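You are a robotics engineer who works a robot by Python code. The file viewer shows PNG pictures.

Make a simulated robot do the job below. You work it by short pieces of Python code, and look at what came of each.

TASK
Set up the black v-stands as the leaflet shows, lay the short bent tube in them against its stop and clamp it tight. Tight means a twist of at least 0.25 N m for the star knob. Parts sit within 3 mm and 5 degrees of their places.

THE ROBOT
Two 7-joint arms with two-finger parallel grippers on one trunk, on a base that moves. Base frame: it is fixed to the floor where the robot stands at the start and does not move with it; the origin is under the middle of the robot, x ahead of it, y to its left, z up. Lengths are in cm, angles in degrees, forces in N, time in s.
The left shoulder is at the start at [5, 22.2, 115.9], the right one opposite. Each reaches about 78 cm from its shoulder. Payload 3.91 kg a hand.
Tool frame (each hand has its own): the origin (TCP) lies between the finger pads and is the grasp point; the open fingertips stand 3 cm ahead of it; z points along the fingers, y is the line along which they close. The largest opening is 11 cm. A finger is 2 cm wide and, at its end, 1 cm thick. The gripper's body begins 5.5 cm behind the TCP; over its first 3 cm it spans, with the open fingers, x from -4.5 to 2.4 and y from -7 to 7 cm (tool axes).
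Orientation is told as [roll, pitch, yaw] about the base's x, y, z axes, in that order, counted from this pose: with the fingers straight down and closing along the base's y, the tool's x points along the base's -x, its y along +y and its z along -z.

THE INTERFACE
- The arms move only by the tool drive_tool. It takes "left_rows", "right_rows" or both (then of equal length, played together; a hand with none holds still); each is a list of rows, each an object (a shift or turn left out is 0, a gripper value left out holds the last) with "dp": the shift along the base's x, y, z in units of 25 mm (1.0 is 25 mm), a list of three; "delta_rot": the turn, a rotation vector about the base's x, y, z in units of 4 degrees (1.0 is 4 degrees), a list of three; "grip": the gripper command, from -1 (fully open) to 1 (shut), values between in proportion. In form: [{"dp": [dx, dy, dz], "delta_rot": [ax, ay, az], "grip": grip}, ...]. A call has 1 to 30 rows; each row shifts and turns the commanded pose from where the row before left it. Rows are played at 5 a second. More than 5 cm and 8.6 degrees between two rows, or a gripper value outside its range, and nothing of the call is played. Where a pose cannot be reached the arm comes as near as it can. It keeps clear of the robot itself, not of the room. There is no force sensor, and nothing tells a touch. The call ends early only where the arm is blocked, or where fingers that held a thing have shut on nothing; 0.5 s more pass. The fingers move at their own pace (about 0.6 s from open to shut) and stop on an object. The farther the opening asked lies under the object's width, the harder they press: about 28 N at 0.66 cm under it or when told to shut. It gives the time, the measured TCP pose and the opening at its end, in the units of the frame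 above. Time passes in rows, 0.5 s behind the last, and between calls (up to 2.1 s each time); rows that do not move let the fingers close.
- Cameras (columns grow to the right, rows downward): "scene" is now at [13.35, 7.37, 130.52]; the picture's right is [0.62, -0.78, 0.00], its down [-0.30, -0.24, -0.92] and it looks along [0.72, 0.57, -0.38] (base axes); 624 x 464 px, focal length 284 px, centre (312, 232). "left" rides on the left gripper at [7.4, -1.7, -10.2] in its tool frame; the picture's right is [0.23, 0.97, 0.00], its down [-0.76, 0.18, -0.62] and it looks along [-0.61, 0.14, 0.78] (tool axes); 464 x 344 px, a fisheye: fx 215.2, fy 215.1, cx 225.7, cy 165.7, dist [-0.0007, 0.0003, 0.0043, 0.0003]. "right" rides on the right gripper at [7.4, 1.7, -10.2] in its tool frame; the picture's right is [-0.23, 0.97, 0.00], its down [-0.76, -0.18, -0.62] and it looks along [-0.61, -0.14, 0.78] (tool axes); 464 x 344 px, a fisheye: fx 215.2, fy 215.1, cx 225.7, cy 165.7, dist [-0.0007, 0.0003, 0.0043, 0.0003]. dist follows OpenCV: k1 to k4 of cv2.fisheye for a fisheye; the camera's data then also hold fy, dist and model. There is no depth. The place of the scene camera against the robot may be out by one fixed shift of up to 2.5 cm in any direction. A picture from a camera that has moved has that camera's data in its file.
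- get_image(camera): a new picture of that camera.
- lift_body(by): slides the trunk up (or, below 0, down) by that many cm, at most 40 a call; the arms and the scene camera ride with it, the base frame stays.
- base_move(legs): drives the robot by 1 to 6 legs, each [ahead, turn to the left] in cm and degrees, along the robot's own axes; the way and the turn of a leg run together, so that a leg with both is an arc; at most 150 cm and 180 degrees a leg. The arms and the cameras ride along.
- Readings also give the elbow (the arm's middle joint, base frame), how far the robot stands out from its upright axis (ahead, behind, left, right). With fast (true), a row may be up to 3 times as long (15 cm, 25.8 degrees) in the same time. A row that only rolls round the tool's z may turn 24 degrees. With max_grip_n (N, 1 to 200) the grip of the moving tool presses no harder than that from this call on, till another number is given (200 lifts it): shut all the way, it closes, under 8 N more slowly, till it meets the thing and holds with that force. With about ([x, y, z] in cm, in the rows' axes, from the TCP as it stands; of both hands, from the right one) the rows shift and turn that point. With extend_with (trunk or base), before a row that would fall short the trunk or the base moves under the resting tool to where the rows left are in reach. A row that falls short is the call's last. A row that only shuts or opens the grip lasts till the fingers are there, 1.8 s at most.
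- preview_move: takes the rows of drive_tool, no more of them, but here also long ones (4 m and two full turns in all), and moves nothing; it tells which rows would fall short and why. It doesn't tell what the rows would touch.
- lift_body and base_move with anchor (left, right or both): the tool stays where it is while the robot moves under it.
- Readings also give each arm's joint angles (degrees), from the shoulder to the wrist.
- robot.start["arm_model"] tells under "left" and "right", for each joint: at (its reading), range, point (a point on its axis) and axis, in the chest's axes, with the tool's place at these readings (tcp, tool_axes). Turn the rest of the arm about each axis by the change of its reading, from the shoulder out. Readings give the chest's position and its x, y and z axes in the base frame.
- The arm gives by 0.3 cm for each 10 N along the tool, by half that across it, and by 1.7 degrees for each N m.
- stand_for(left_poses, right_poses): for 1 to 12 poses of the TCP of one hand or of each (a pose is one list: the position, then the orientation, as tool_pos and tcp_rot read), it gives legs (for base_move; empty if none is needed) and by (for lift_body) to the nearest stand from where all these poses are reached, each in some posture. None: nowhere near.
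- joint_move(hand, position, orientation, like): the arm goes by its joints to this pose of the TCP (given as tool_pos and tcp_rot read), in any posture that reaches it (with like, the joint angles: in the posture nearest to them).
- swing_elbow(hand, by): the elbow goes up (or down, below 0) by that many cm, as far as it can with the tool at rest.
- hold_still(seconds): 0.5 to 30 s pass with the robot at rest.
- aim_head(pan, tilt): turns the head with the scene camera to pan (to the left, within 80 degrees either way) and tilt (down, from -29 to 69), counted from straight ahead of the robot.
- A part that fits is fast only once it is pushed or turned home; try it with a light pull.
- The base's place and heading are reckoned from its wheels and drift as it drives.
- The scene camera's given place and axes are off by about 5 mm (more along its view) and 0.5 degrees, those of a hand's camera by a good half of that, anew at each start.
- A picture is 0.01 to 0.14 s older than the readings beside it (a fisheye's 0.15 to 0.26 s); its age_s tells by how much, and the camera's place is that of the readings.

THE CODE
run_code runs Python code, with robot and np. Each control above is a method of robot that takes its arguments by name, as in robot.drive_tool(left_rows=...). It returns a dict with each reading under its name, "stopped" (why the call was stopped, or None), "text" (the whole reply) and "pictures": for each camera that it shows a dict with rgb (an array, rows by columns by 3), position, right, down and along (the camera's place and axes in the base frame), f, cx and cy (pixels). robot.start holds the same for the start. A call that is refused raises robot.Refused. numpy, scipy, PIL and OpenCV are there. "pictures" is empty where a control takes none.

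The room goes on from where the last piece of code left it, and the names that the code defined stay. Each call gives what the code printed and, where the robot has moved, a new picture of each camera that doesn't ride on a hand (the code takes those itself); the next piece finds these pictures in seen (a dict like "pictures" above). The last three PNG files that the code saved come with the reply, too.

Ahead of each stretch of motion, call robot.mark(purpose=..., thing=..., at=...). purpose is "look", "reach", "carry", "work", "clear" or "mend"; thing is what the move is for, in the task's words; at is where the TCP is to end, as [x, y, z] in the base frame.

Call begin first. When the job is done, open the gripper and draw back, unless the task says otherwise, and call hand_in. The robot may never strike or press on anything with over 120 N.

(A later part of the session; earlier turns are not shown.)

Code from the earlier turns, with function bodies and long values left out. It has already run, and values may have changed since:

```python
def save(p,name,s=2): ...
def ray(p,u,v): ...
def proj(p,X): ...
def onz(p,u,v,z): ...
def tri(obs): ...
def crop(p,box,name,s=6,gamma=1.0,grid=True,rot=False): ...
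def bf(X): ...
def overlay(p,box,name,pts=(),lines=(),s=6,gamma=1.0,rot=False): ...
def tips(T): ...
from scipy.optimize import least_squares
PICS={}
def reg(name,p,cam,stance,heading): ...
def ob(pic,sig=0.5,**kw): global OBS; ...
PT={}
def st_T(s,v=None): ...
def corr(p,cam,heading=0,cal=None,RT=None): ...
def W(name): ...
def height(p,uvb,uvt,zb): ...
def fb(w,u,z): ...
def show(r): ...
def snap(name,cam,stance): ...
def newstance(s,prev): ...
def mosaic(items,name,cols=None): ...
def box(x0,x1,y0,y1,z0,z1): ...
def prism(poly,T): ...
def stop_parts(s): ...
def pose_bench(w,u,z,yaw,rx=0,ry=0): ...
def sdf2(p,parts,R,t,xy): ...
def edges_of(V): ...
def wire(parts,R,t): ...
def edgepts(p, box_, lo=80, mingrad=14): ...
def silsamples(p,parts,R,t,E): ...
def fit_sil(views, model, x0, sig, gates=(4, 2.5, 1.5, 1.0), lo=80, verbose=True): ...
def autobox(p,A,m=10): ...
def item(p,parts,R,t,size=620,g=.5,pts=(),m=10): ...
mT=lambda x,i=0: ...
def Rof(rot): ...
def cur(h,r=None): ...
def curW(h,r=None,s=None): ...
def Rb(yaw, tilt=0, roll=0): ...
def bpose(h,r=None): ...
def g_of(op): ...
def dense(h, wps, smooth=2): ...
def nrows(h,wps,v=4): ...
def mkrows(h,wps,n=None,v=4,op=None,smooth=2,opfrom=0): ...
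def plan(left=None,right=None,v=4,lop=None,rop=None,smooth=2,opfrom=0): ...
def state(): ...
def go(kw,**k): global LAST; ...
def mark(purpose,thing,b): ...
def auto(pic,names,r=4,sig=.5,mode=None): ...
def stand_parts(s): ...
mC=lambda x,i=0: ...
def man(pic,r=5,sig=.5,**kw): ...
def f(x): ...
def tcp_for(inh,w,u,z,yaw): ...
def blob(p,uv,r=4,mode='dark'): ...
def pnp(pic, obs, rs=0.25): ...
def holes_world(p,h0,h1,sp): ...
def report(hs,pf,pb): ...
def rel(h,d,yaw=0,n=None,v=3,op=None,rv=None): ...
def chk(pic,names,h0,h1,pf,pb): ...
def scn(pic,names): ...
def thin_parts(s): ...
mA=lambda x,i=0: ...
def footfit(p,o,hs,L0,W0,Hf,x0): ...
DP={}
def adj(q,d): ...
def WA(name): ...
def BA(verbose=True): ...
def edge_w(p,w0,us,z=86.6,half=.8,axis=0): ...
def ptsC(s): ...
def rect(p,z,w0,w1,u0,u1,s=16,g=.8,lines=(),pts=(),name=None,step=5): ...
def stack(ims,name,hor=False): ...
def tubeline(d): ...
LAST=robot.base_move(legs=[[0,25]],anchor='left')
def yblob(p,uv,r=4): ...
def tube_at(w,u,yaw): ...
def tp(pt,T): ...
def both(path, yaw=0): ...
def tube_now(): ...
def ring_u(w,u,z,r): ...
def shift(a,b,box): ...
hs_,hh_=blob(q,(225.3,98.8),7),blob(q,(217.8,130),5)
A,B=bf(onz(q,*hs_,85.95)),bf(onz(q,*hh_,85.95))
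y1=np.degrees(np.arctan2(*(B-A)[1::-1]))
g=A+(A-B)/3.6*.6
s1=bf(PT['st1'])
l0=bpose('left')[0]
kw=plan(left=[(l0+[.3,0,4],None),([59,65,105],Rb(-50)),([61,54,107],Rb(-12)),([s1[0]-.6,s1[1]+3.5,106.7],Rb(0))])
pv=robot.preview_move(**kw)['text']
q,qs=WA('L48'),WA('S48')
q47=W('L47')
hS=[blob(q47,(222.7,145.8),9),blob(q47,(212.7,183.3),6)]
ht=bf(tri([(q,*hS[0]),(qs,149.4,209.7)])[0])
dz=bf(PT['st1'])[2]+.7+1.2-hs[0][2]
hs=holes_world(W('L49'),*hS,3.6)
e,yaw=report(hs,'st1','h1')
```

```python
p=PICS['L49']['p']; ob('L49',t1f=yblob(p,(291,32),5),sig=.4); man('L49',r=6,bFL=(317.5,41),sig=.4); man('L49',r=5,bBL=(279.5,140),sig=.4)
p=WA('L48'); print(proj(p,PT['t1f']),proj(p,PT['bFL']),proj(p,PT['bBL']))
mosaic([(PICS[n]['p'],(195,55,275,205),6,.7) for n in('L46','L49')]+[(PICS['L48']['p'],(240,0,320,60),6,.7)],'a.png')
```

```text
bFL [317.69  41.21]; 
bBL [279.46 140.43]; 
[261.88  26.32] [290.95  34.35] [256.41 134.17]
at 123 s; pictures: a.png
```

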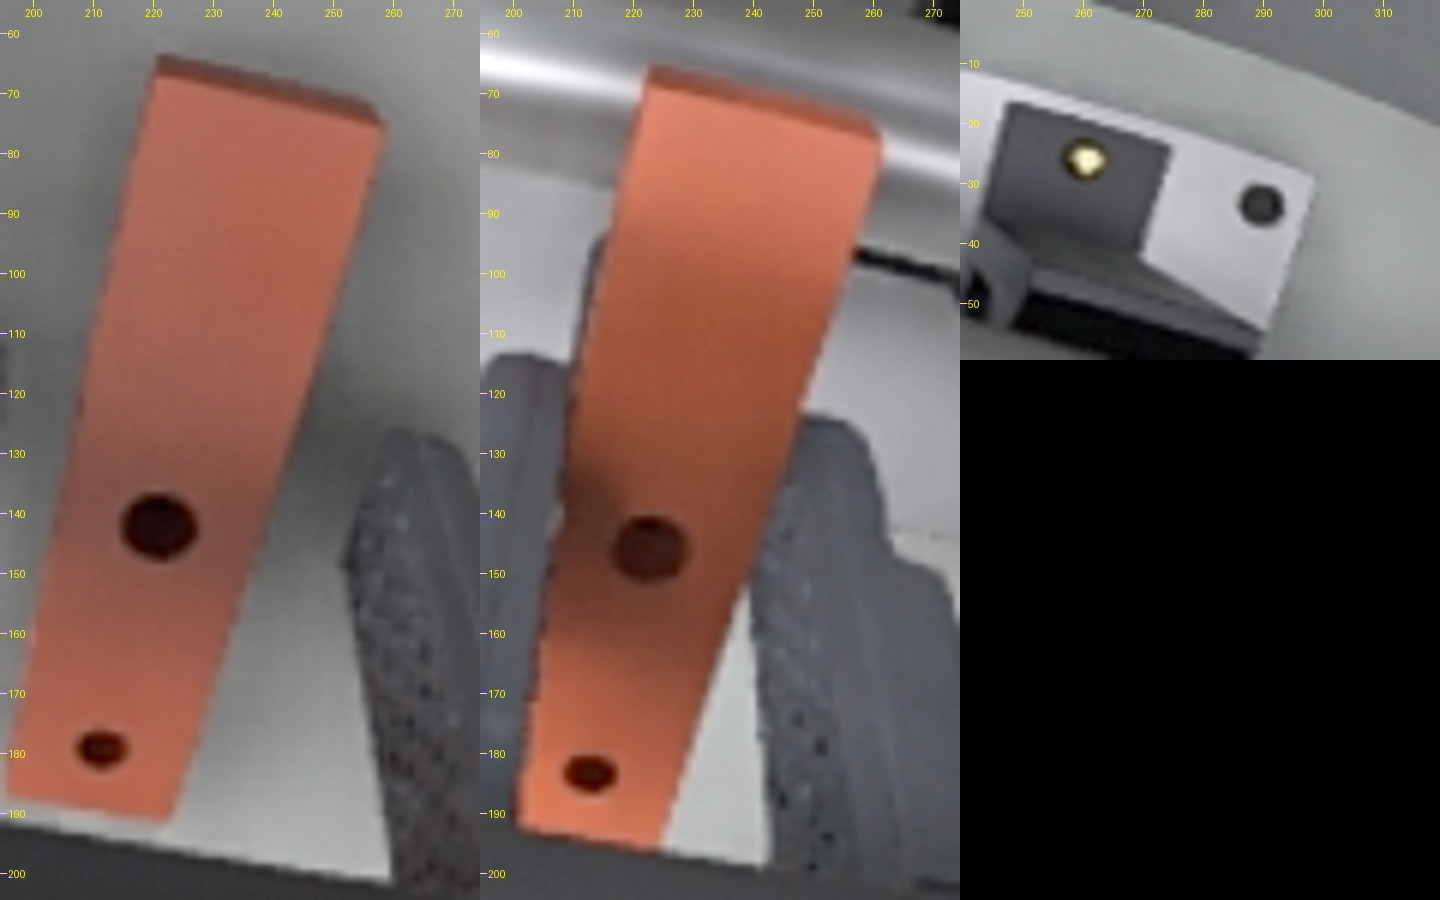

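```python
p=PICS['L48']['p']; ob('L48',t1f=yblob(p,(260.3,26),5),sig=.4); man('L48',r=6,bFL=(290,33.5),sig=.4)
ob('S49',nut1=(227.2,292.3),sig=.6); man('S49',r=6,bFL=(138.5,367),bFR=(558,288))
BA(); print(DP['L48'],DP['L49'])
def ptsS(s): return dict(n0=(-s[0],-s[2]/2,0),n1=(-s[0],s[2]/2,0),s=(0,0,0),h=(3.6,0,0),e0=(s[1],-s[2]/2,0),e1=(s[1],s[2]/2,0))
o46=dict(n0=(219.8,67),n1=(259.2,75.8),s=(221,142.3),h=(211.3,179.3),e0=(195.3,187),e1=(223.2,192.2)); o49=dict(n0=(221.8,68.5),n1=(262.2,78),s=(222.85,145.95),h=(212.85,183.5))
oS49=dict(s=(191.3,210.4),n0=(199.3,248.1),n1=(173.2,251.4))
q46,q49,qs=W('L46'),WA('L49'),WA('S49')
for usescene in(0,1):
    def f(x):
        P=ptsS(x[:3]); r=[]
        R,t=pose_bench(*x[3:9]); r+=[proj(q46,R@P[k]+t)-v for k,v in o46.items()]
        R,t=pose_bench(*x[9:15]); r+=[proj(q49,R@P[k]+t)-v for k,v in o49.items()]+[usescene*.5*(proj(qs,R@P[k]+t)-v) for k,v in oS49.items()]
        return np.r_[np.ravel(r)/.3,x[7:9]/.3,(x[13:15]-[0,-.7])/.5,(x[2]-2.4)/.03]
    s=least_squares(f,[5.3,5,2.4,57,67,86,-76.5,0,0,62.3,42,103.5,0,0,0]); print(s.x,s.cost)
print(bf(PT['st1']),bf(PT['h1']))
```

```text
bFL [289.78  33.8 ]; 
bFL [138.53 366.99]; bFR [558.48 288.43]; 
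cost 50.7 {'scene': array([ 0.14,  0.19, -0.78,  0.52, -0.29, -0.22,  0.61, -0.39, -1.36]), 'left': array([ 0.07,  0.09, -0.03, -0.24, -0.07, -0.11]), 'right': array([ 0.06,  0.04, -0.17, -0.07,  0.23, -0.17])} {0: array([0., 0., 0.]), 1: array([-0.1 ,  0.14, -0.32]), 2: array([ 1.01, -0.14, -0.27]), 3: array([ 1.  ,  0.09, -0.3 ]), 4: array([ 0.75, -0.18,  0.2 ])}
[-0.05  0.02  0.05  0.07  0.02 -0.05] [ 0.01  0.02  0.    0.01 -0.   -0.01]
[  5.18   4.79   2.4   57.09  66.89  86.03 -76.35   0.07   0.04  62.45
  42.02 103.41   0.07  -0.03  -0.73] 2.8946454044661243
[  5.13   4.77   2.38  57.07  66.95  86.12 -76.35   0.07   0.1   62.37
  42.   103.53   0.12  -0.03  -0.37] 6.744716846931943
[ 62.2   42.09 101.8 ] [ 65.78  42.08 100.61]
at 123 s; pictures: none, as the robot has not moved
```

```python
go({'left_rows':rel('left',[-.2,.07,0],-.1,rv=[0,.4,0])+[{}]+rel('left',[0,0,-1.6],n=4)+[{}]})
snap('L50','left',4);snap('S50','scene',4)
mosaic([(W('L50'),(130,20,320,210),4,.7,dict(pts=[PT['st1'],PT['h1'],PT['bBL']])),(W('S50'),(130,170,270,310),6,.8,dict(pts=[PT['st1'],PT['h1']]))],'a.png')
```

```text
left [ 61.55  42.14 104.86] [-0.2 -0.3 -0.3] open 2.34 q [99.1, 40.8, -82.8, 123.8, 102.9, -96.9, 94.5] elbow [ 61.94  70.93 119.73]
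right [ 55.27  -6.2  107.81] [   0.1    0.4 -135.2] open 5.17 q [111.5, 78.6, -92.3, 112.4, -78.6, 105.5, -20.2] elbow [ 29.35 -16.06 118.68]
chest [ 26.57  36.46 115.73] heading -10.7 t 124.7 out [44.1, 29.3, 46.3, 57.2] stopped None
["left joints allow a turn about the tool's z of: [260.0, -80.0]"]
at 125 s; pictures: scene, a.png
```

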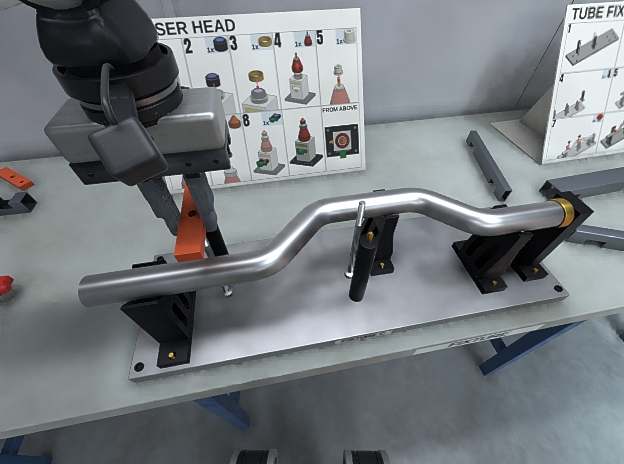

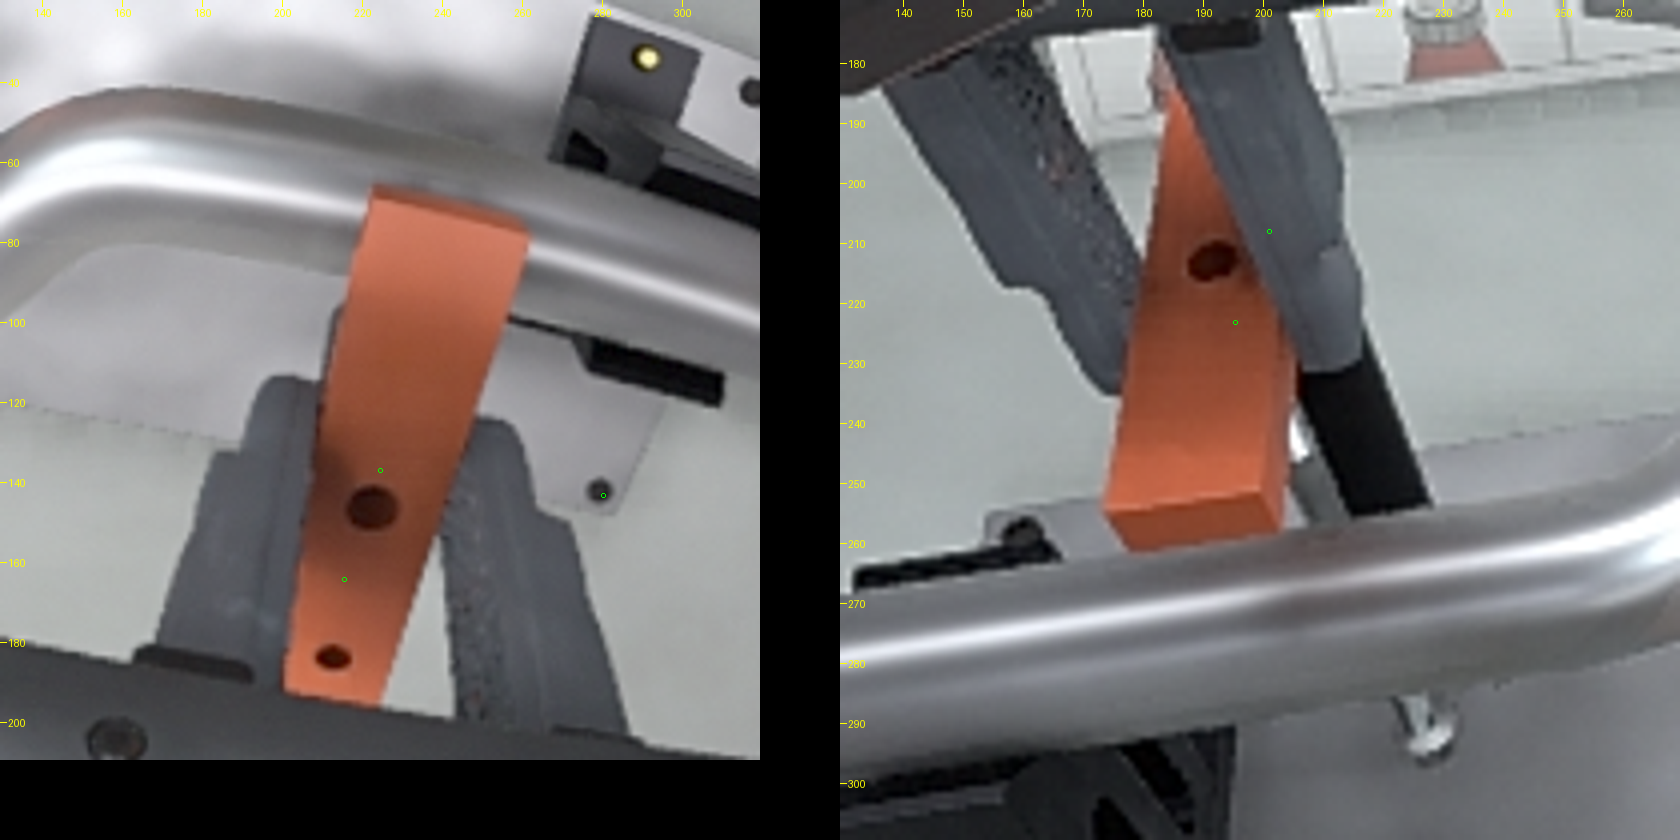

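```python
p=PICS['L50']['p']; o=dict(t1f=yblob(p,(291,33.5),5),bFL=blob(p,(318,42),6),bBL=blob(p,(279.5,142),5))
q=pnp('L50',o,rs=.1); qs=scn('S50',['bFL','bFR']); qs48=scn('S48',['bFL','bFR'])
hl=blob(q,(222.7,146.3),9); hsn=blob(qs,(191.4,212.8),5); print(hl,hsn)
zs=bf(PT['st1'])[2]
print('stud',bf(PT['st1']),'scene',bf(onz(qs48,195.5,223,zs)),'hand',bf(onz(WA('L48'),177.7,118.5,zs)))
for t in(1.1,1.2,1.3): print(t,'hand',bf(onz(q,*hl,zs+t)),'scene',bf(onz(qs,191.4,212.8,zs+t)))
print('thickness',zs+1.2-height(qs,(173.3,254.3),(177.5,261.7),zs+1.2),85.95-height(W('S46'),(72,353.3),(77.5,356),85.95))
mosaic([(PICS['S48']['p'],(185,200,220,250),14,.8),(PICS['L48']['p'],(165,100,200,150),14,.8),(PICS['S50']['p'],(170,200,215,268),10,.8)],'a.png')
```

```text
pnp L50 [-0.04  0.06  0.29  0.01 -0.01  0.04] res [-0.09 -0.02 -0.   -0.01  0.13  0.06]
pnp S50 [-0.01 -0.03  0.01 -0.01  0.   -0.  ] res [ 0.  0.  0. -0.]
pnp S48 [-0.02 -0.04  0.02 -0.02  0.   -0.01] res [0. 0. 0. 0.]
[221.77 146.56] [191.9  213.03]
stud [ 62.2   42.09 101.8 ] scene [ 62.21  42.04 101.8 ] hand [ 62.19  42.11 101.8 ]
1.1 hand [ 62.5   42.04 102.9 ] scene [ 62.7   42.16 102.9 ]
1.2 hand [ 62.43  42.03 103.  ] scene [ 62.59  42.12 103.  ]
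1.3 hand [ 62.36  42.01 103.1 ] scene [ 62.48  42.08 103.1 ]
thickness 1.1706773508366695 1.126706035847306
at 125 s; pictures: a.png
```

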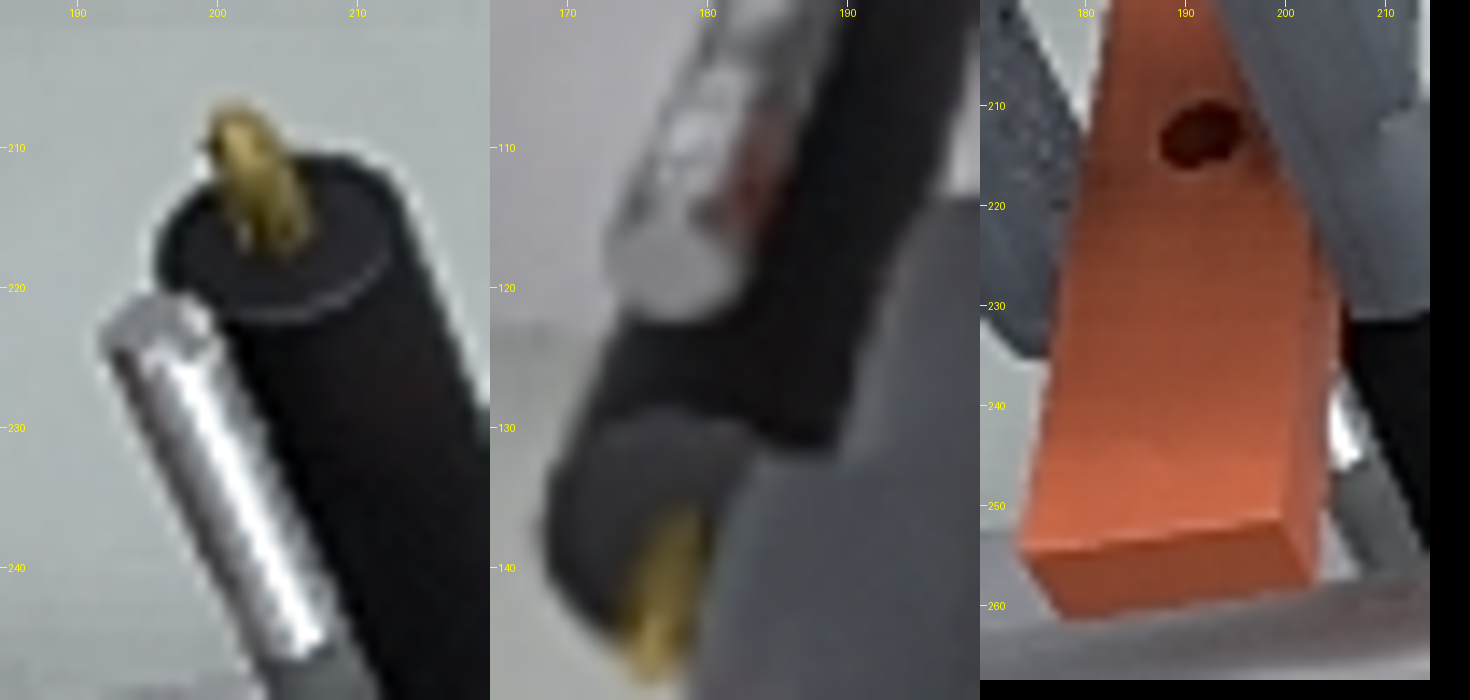

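```python
mark('mend','clamp strap',[61.25,42.1,102.2])
go({'left_rows':rel('left',[0,0,1.1],n=2)+rel('left',[-.32,0,0])+[{}]})
snap('L51','left',4);snap('S51','scene',4)
def strapchk(l,s,hole_s):
    p=W(l); o=dict(t1f=yblob(p,proj(p,PT['t1f']),5),bFL=blob(p,proj(p,PT['bFL']),6),bBL=blob(p,proj(p,PT['bBL']),5))
    q=pnp(l,o,rs=.1); qs=scn(s,['bFL','bFR']); print('cam',bf(q['position'])); return q,qs
q50,_=strapchk('L50','S50',0); q,qs=strapchk('L51','S51',0)
z=zs+1.2+q['position'][2]-q50['position'][2]
hsn=blob(qs,(191.4,213.5),5); print(hsn,bf(onz(q,222.7,146.3,z)),bf(onz(qs,*(hsn-[.5,.23]),z)))
mosaic([(W('L51'),(130,20,320,210),4,.7,dict(pts=[PT['st1'],PT['h1'],PT['bBL']])),(W('S51'),(130,170,270,310),6,.8,dict(pts=[PT['st1'],PT['h1']]))],'a.png')
```

```text
left [ 61.38  42.33 104.95] [ 0.2  0.  -0.4] open 2.36 q [99.2, 40.9, -82.6, 124.2, 103.6, -97.3, 94.9] elbow [ 61.94  70.93 119.73]
right [ 55.37  -6.19 107.82] [   0.1    0.4 -135.2] open 5.17 q [111.7, 78.5, -92.2, 112.3, -78.5, 105.6, -20.2] elbow [ 29.29 -16.22 118.63]
chest [ 26.76  36.52 115.83] heading -10.7 t 125.6 out [44.2, 29.3, 46.4, 57.2] stopped None
["left joints allow a turn about the tool's z of: [270.0, -80.0]"]
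pnp L50 [-0.04  0.06  0.29  0.01 -0.01  0.04] res [-0.09 -0.02 -0.   -0.01  0.13  0.06]
pnp S50 [-0.01 -0.03  0.01 -0.01  0.   -0.  ] res [ 0.  0.  0. -0.]
cam [ 54.24  40.52 115.34]
pnp L51 [ 0.18  0.07  0.06  0.01 -0.02  0.04] res [-0.07  0.01 -0.03 -0.02  0.13  0.04]
pnp S51 [-0.03 -0.04  0.01 -0.02  0.   -0.  ] res [ 0.  0.  0. -0.]
cam [ 54.37  40.61 115.14]
[189.46 214.93] [ 62.38  42.25 102.8 ] [ 62.57  42.42 102.8 ]
at 126 s; pictures: scene, a.png
```

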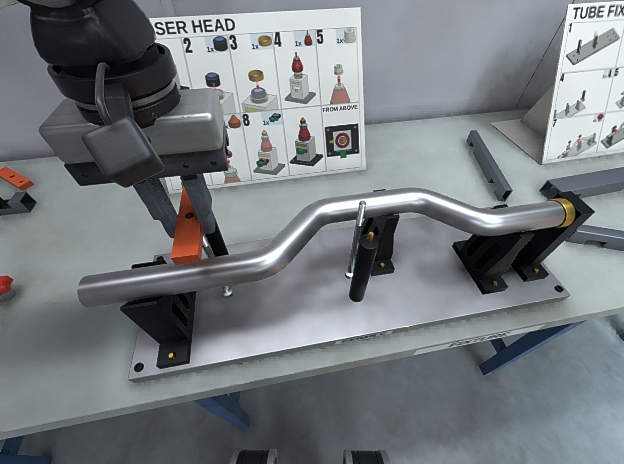

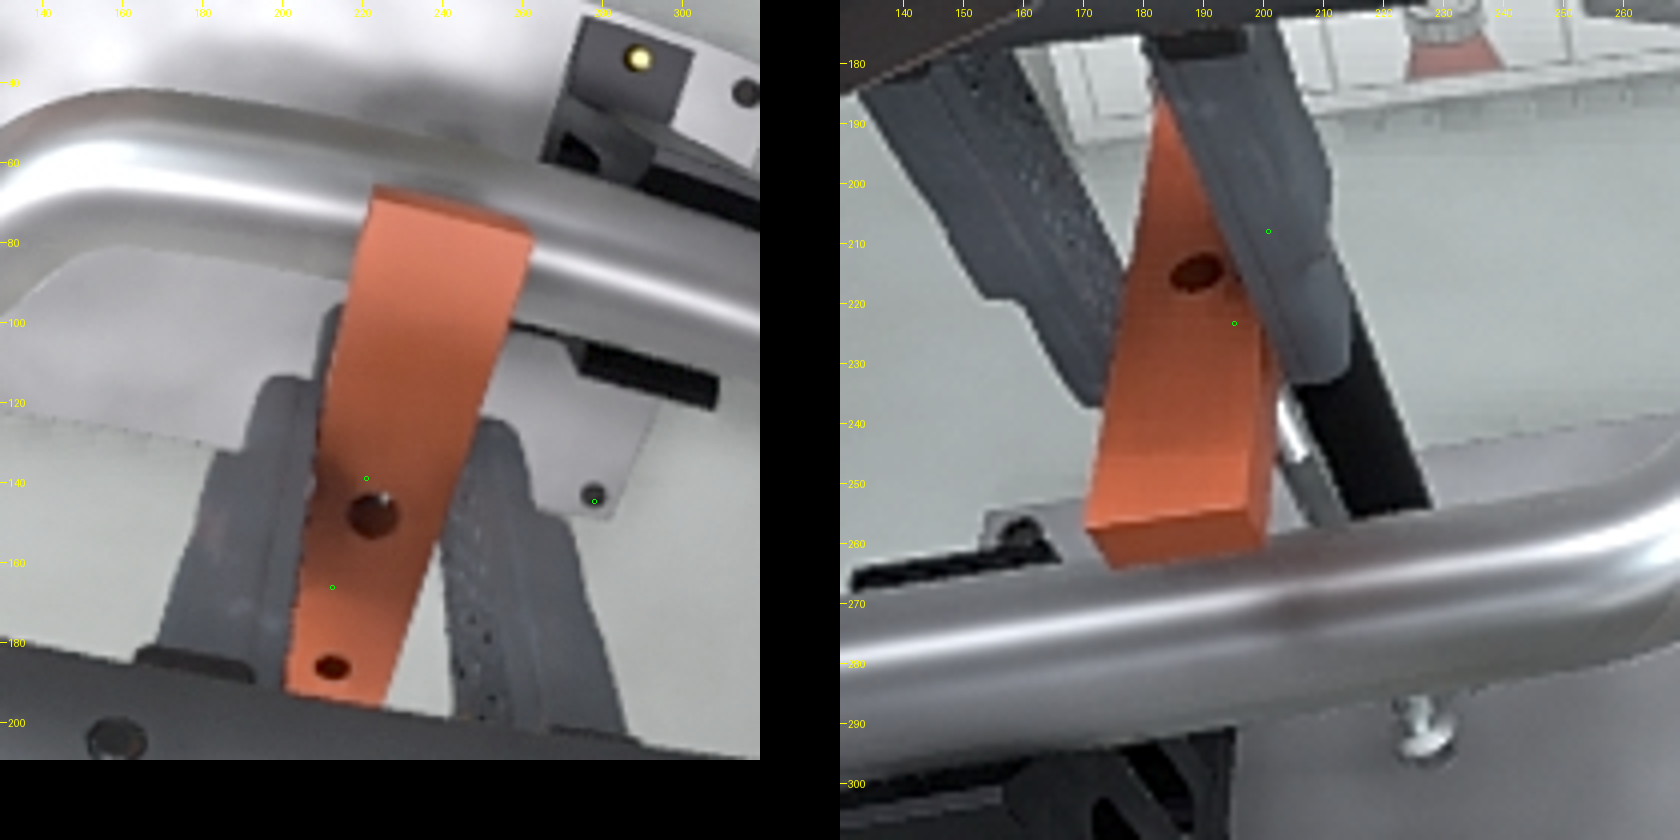

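```python
def strapfit(q,o,x0):
    P=ptsS([5.18,4.79,2.4])
    def f(x):
        R,t=pose_bench(*x); return np.r_[np.ravel([proj(q,R@P[k]+t)-v for k,v in o.items()])/.3,x[4]/.3,x[5]/2]
    s=least_squares(f,x0); print('strap',s.x,round(s.cost,2)); return s.x
x50=strapfit(q50,dict(n0=(221.9,68.6),n1=(262.3,78.2),s=(222.8,146.3),h=blob(q50,(212.8,184),6)),[62.3,42,103,0,0,0])
x51=strapfit(q,dict(n0=(222.2,69.2),n1=(263.3,79),s=(222.8,148.4),h=blob(q,(212.5,186.5),6)),[62.3,42,103,0,0,0])
z=103+x51[2]-x50[2]
print(z,bf(onz(q,222.8,148.4,z)),bf(onz(qs,189,215,z)),'stud',bf(onz(qs48,195.9,222.7,zs)))
mosaic([(PICS['L50']['p'],(200,130,245,195),10,.6),(PICS['L51']['p'],(200,130,245,195),10,.6),(PICS['S51']['p'],(165,200,215,268),10,.8)],'a.png')
```

```text
strap [ 62.29  42.07 103.15  -0.03  -0.01  -0.73] 0.11
strap [ 62.29  42.24 103.18  -0.17  -0.01  -0.62] 0.15
103.03116314583427 [ 62.39  42.26 103.03] [ 62.29  42.31 103.03] stud [ 62.25  42.   101.8 ]
at 126 s; pictures: a.png
```

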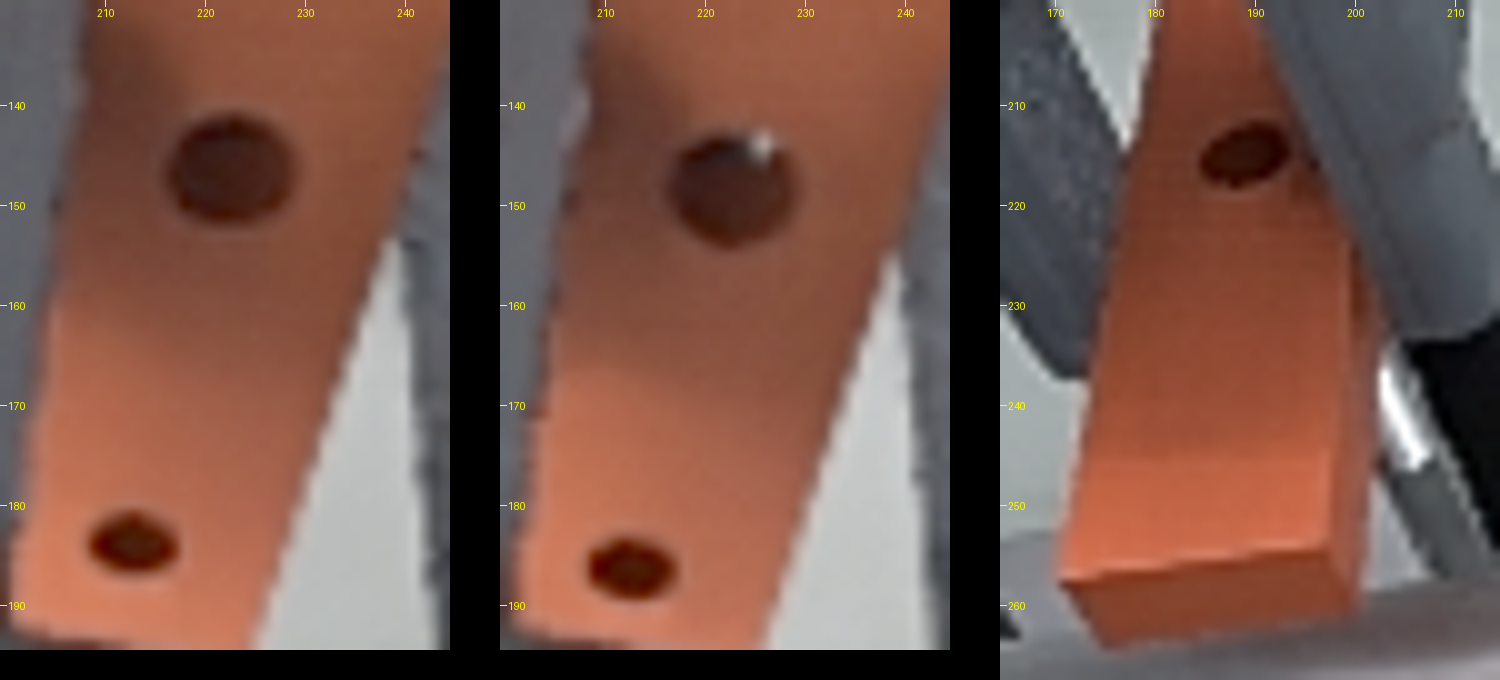

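```python
go({'left_rows':rel('left',[-.12,-.24,0],n=2)+[{}]+rel('left',[0,0,-.5],n=2)+[{},{}]})
snap('L52','left',4);snap('S52','scene',4)
q,qs=strapchk('L52','S52',0)
hh=blob(q,(212.5,186.5),6); print(hh)
x52=strapfit(q,dict(n0=(222.2,69.2),n1=(263.3,79),s=(222.8,148.4),h=hh),[62.3,42,103,0,0,0])
mosaic([(PICS['L52']['p'],(200,130,245,195),10,.6),(PICS['S52']['p'],(165,200,215,268),10,.8)],'a.png')
```

```text
left [ 61.34  42.01 104.44] [ 0.1 -0.1 -0.3] open 2.36 q [98.7, 40.4, -83.0, 124.5, 102.7, -96.7, 95.6] elbow [ 62.36  70.69 119.61]
right [ 55.38  -6.2  107.78] [   0.1    0.3 -135.2] open 5.17 q [111.6, 78.6, -92.2, 112.3, -78.5, 105.6, -20.2] elbow [ 29.21 -16.1  118.54]
chest [ 26.81  36.52 115.85] heading -10.7 t 127.1 out [44.2, 29.3, 46.1, 57.1] stopped None
["left joints allow a turn about the tool's z of: [270.0, -80.0]"]
pnp L52 [-0.04 -0.06 -0.01  0.    0.01  0.01] res [-0.11  0.06  0.11 -0.04  0.02 -0.02]
pnp S52 [-0.01 -0.03  0.02 -0.02 -0.    0.  ] res [ 0.  0.  0. -0.]
cam [ 53.99  40.32 114.66]
[212.81 186.37]
strap [ 61.94  41.94 102.72  -0.09  -0.01  -0.76] 0.2
at 127 s; pictures: scene, a.png
```

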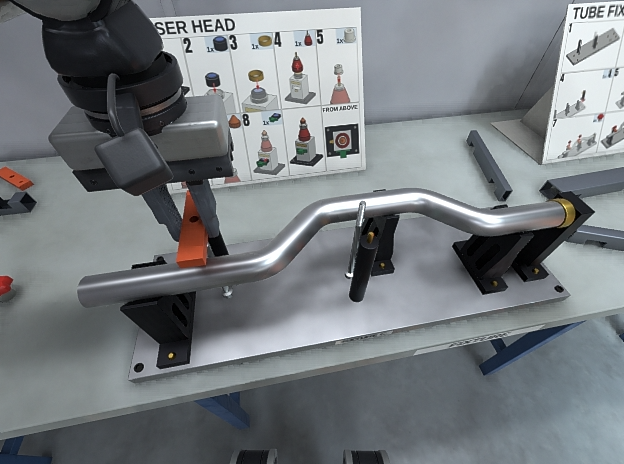

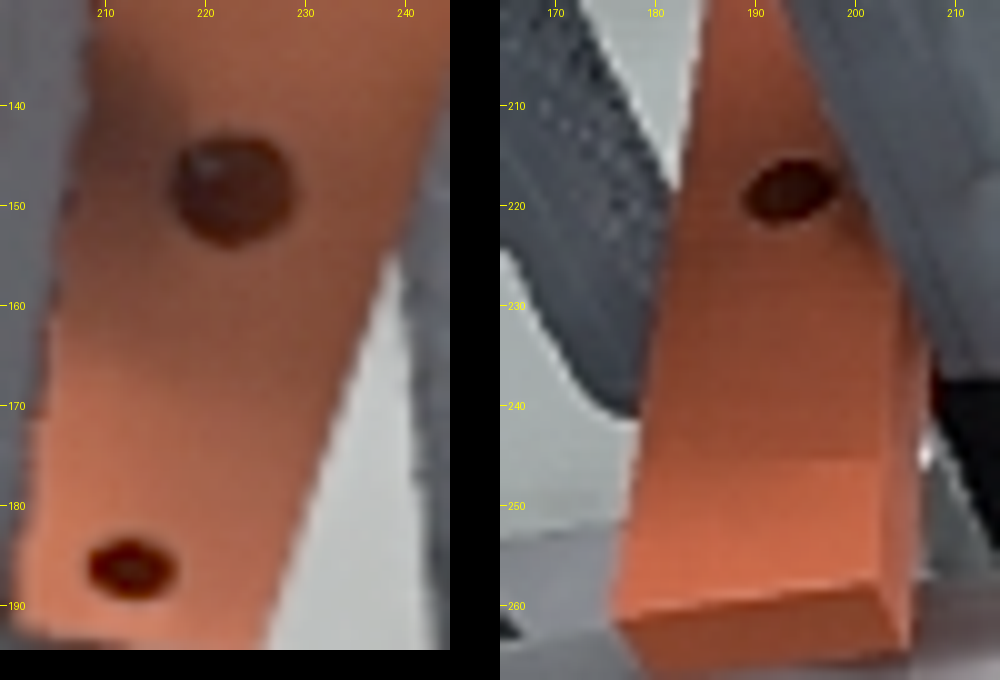

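```python
mark('carry','clamp strap',[61.35,42.05,102.1])
go({'left_rows':rel('left',[.06,.05,-1.6],n=5)+[{}]})
snap('L53','left',4);snap('S53','scene',4)
q,qs=strapchk('L53','S53',0)
x53=strapfit(q,dict(n0=(222.2,69.2),n1=(263.3,79),s=(222.8,148.4),h=hh),[62.3,42,103,0,0,0])
mosaic([(PICS['L53']['p'],(190,55,275,200),5,.6),(PICS['S53']['p'],(165,190,235,290),7,.8)],'a.png')
```

```text
left [ 61.37  42.03 102.84] [0.5 0.  0. ] open 2.36 q [96.9, 40.3, -84.5, 125.0, 100.1, -95.6, 96.2] elbow [ 62.35  70.24 119.03]
right [ 55.36  -6.14 107.81] [   0.1    0.3 -135.2] open 5.17 q [111.6, 78.6, -92.2, 112.3, -78.6, 105.6, -20.2] elbow [ 29.34 -15.78 118.56]
chest [ 26.77  36.56 115.85] heading -10.7 t 128.5 out [44.2, 29.3, 46.1, 57.1] stopped None
["left joints allow a turn about the tool's z of: [270.0, -80.0]"]
pnp L53 [ 0.07  0.11  0.11  0.01 -0.   -0.  ] res [-0.04 -0.03  0.05  0.05  0.   -0.01]
pnp S53 [-0.02 -0.04  0.02 -0.02  0.   -0.01] res [ 0.  0.  0. -0.]
cam [ 54.06  40.25 113.21]
strap [ 61.98  41.99 101.27   0.39  -0.01  -0.7 ] 0.17
at 129 s; pictures: scene, a.png
```

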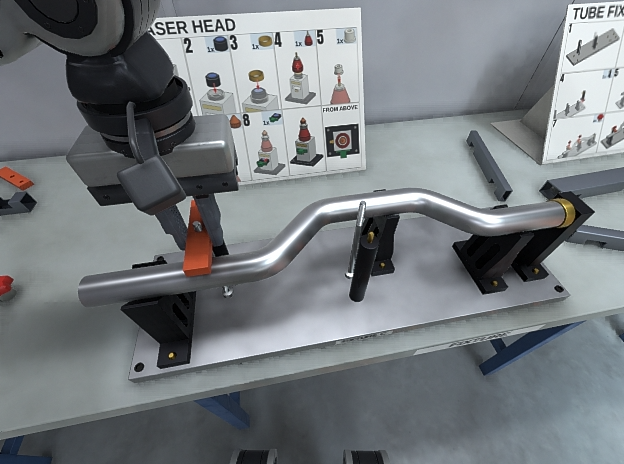

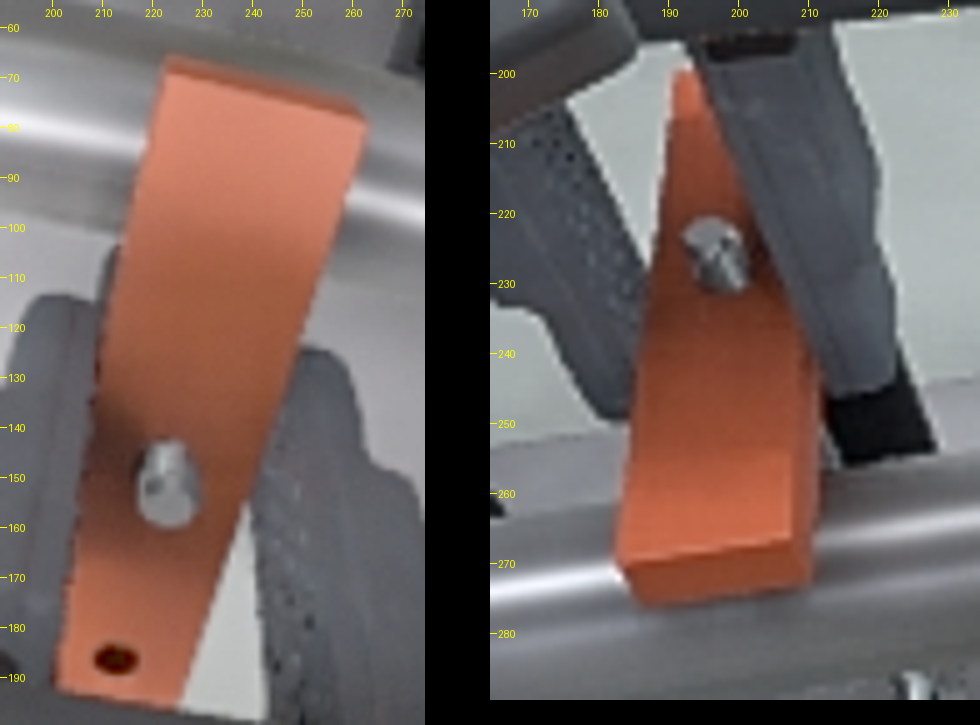

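```python
go({'left_rows':rel('left',[0,0,-1.15],n=3)+[{}]})
snap('L54','left',4);snap('S54','scene',4)
q,qs=strapchk('L54','S54',0)
x53=strapfit(q,dict(n0=(222.2,69.2),n1=(263.3,79),s=(222.8,148.4),h=hh),[62.3,42,103,0,0,0])
mosaic([(PICS['L54']['p'],(190,55,275,200),5,.6),(PICS['S54']['p'],(165,190,235,290),7,.8)],'a.png')
mosaic([(WA('S22'),(90,170,135,210),12,.8),(WA('L8'),(368,68,415,100),12,.8)],'b.png')
```

```text
left [ 61.36  41.9  102.06] [ 0.  -0.1  0. ] open 2.35 q [95.9, 40.8, -84.9, 125.4, 98.9, -94.8, 95.9] elbow [ 62.55  70.67 118.5 ]
right [ 55.33  -6.17 107.82] [   0.1    0.4 -135.2] open 5.17 q [111.6, 78.6, -92.2, 112.4, -78.6, 105.5, -20.2] elbow [ 29.28 -15.88 118.97]
chest [ 26.73  36.54 115.88] heading -10.7 t 129.4 out [44.1, 29.3, 46.2, 57.1] stopped None
["left joints allow a turn about the tool's z of: [270.0, -80.0]"]
pnp L54 [ 0.15 -0.03  0.07  0.01 -0.01  0.02] res [-0.14 -0.04  0.07  0.06  0.1   0.  ]
pnp S54 [-0.02 -0.03  0.02 -0.02  0.   -0.  ] res [ 0.  0.  0. -0.]
cam [ 54.06  40.37 112.49]
strap [ 61.99  42.02 100.55   0.22  -0.01  -0.72] 0.2
at 129 s; pictures: scene, a.png, b.png
```

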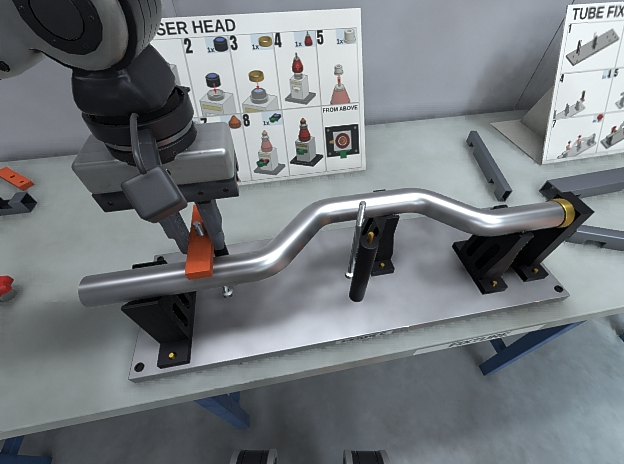

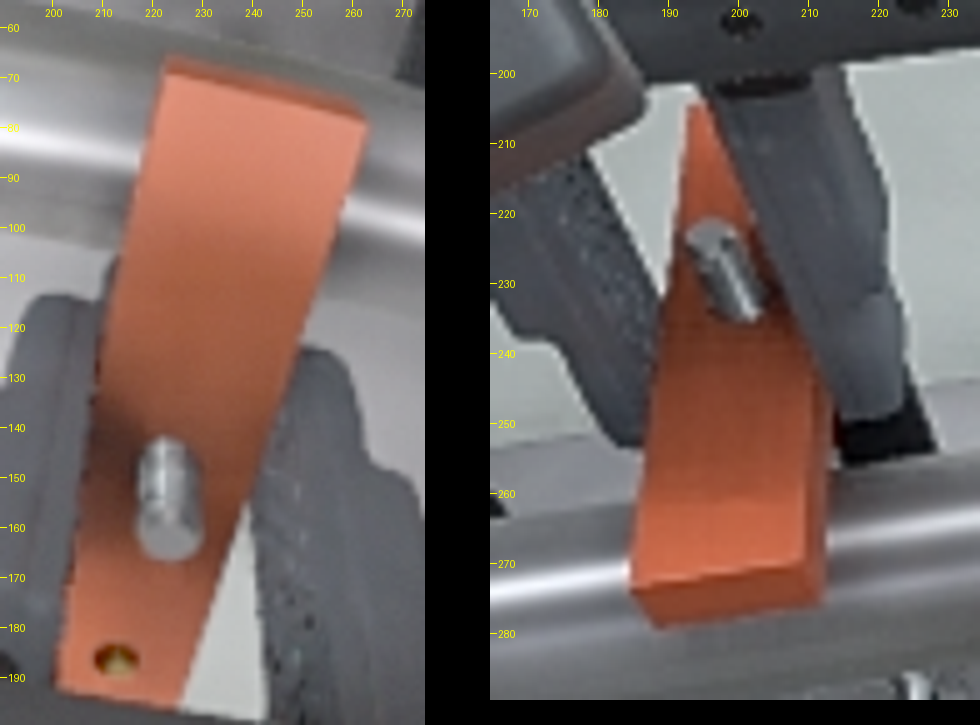

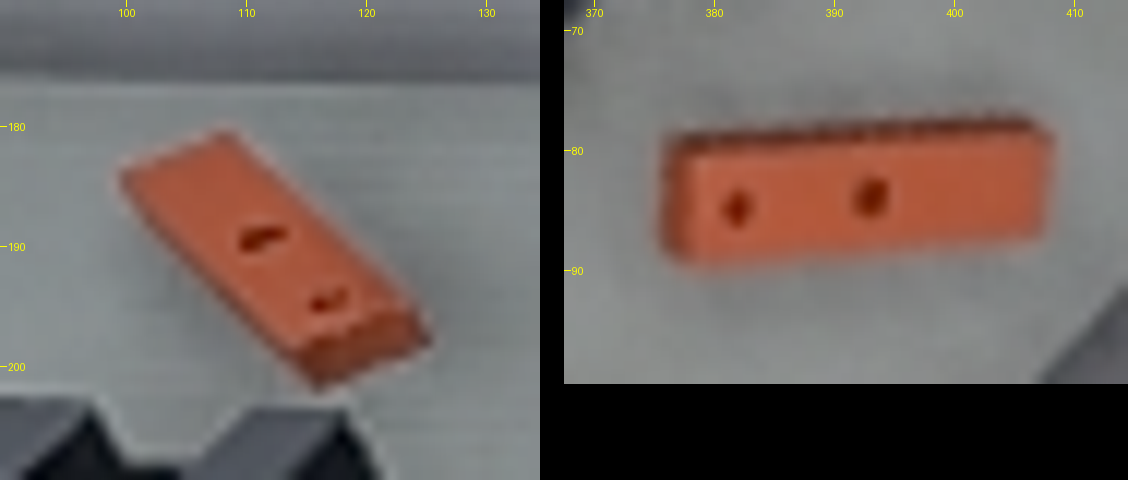

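```python
A=bf(tri([(WA('S22'),111.2,189.2),(WA('L8'),393,83.8)])[0]);B=bf(tri([(WA('S22'),116.8,194.5),(WA('L8'),381.9,84.7)])[0]); print(A,B)
A=bf(onz(WA('L8'),393,83.8,85.9));B=bf(onz(WA('L8'),381.9,84.7,85.9)); y2=np.degrees(np.arctan2(*(A-B)[1::-1])); print(A,B,y2,np.linalg.norm(A-B))
print('notched tube end',[bf(onz(WA('L8'),*q,88)) for q in[(360,82),(366,76),(353,74),(400,20)]])
mark('clear','clamp strap',[61.4,42,108])
go({'left_rows':rel('left',[0,0,.3])+[{'grip':g_of(4.4)}]+rel('left',[0,0,4],n=2)})
snap('L55','left',4)
mark('reach','clamp strap',[A[0],A[1],88])
kw=plan(left=[([64,45,108],Rb(3,3)),([83,75,103],Rb(y2,26))])
pv=robot.preview_move(**kw)['text']; print(pv); assert pv.startswith('every') and 25<y2<50
go(kw); snap('S55','scene',4)
LAST=robot.base_move(legs=[[0,-31]],anchor='left'); newstance(5,4); CS=5; state()
snap('L56','left',5);snap('S56','scene',5)
mosaic([(PICS['L55']['p'],(170,30,290,170),5,.7),(PICS['S55']['p'],(160,190,240,290),7,.8)],'a.png')
overlay(W('L56'),(0,0,464,230),'b.png',pts=[fb(*A),fb(*B)],s=3,gamma=.8)
```

```text
[99.45 88.09 85.75] [97.17 85.31 85.75]
[99.3  88.03 85.9 ] [97.02 85.26 85.9 ] 50.64167096925117 3.5830203149028055
notched tube end [array([90.56, 80.52, 88.  ]), array([90.58, 82.48, 88.  ]), array([87.94, 80.35, 88.  ]), array([87.18, 97.55, 88.  ])]
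left [ 61.27  41.91 106.05] [ 0.   0.  -0.4] open 4.37 q [99.8, 40.2, -81.0, 123.5, 105.0, -98.5, 95.3] elbow [ 61.93  70.34 120.15]
right [ 55.34  -6.16 107.79] [   0.1    0.3 -135.2] open 5.17 q [111.6, 78.6, -92.2, 112.4, -78.5, 105.6, -20.1] elbow [ 29.28 -15.88 118.97]
chest [ 26.77  36.51 115.85] heading -10.7 t 131.0 out [44.1, 29.3, 46.1, 57.2] stopped None
["left joints allow a turn about the tool's z of: [270.0, -80.0]"]
every row is in reach
Traceback (most recent call last):
  File "code72", line 10, in <module>
    pv=robot.preview_move(**kw)['text']; print(pv); assert pv.startswith('every') and 25<y2<50
                                                           ^^^^^^^^^^^^^^^^^^^^^^^^^^^^^^^^^^^
AssertionError
at 131 s; pictures: scene
```

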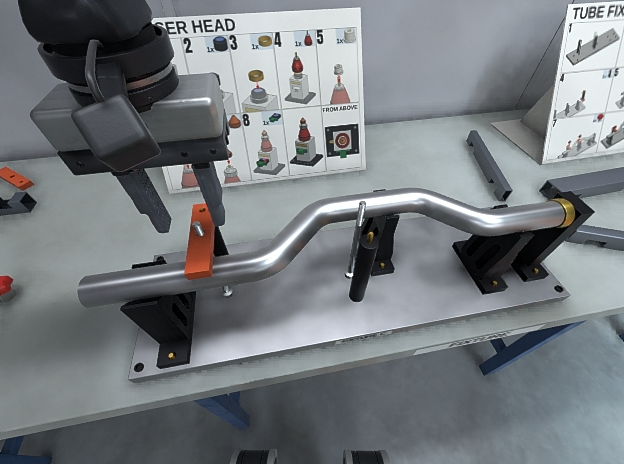

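```python
kw=plan(left=[([64,45,108],Rb(3,3)),([88,75,101],Rb(y2,30))])
pv=robot.preview_move(**kw)['text']; print(pv); assert pv.startswith('every')
go(kw); snap('S55','scene',4)
LAST=robot.base_move(legs=[[0,-32]],anchor='left'); newstance(5,4); CS=5; state()
snap('L56','left',5);snap('S56','scene',5)
mosaic([(PICS['L55']['p'],(170,30,290,170),5,.7),(PICS['S55']['p'],(160,190,240,290),7,.8)],'a.png')
overlay(W('L56'),(0,0,464,230),'b.png',pts=[fb(*A),fb(*B)],s=3,gamma=.8)
```

```text
every row is in reach
left [ 88.    74.86 100.86] [  0.2 -30.   50.5] open 4.37 q [92.3, 62.3, -90.6, 80.1, 61.2, -86.1, 79.6] elbow [ 55.78  79.27 116.38]
right [ 55.33  -6.18 107.78] [   0.1    0.4 -135.2] open 5.17 q [111.6, 78.6, -92.2, 112.4, -78.6, 105.5, -20.1] elbow [ 29.28 -15.88 118.97]
chest [ 26.76  36.51 115.86] heading -10.7 t 133.8 out [57.7, 29.3, 53.4, 57.2] stopped None
["left joints allow a turn about the tool's z of: [250.0, -90.0]"]
left [ 86.47  77.19 100.88] [  0.  -29.9  52.7] open 4.37 q [96.4, 117.9, -90.2, 100.0, 59.0, -87.8, 74.2] elbow [ 53.49  78.78 114.24]
right [ 30.36 -14.73 107.84] [  -0.1    0.  -164.9] open 5.17 q [113.3, 78.5, -94.1, 112.2, -78.2, 105.4, -20.3] elbow [  3.11 -10.26 118.83]
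chest [ 26.76  36.52 115.78] heading -40.3 t 139.0 out [44.2, 29.3, 72.2, 57.2] stopped None
at 139 s; pictures: scene, a.png, b.png
```

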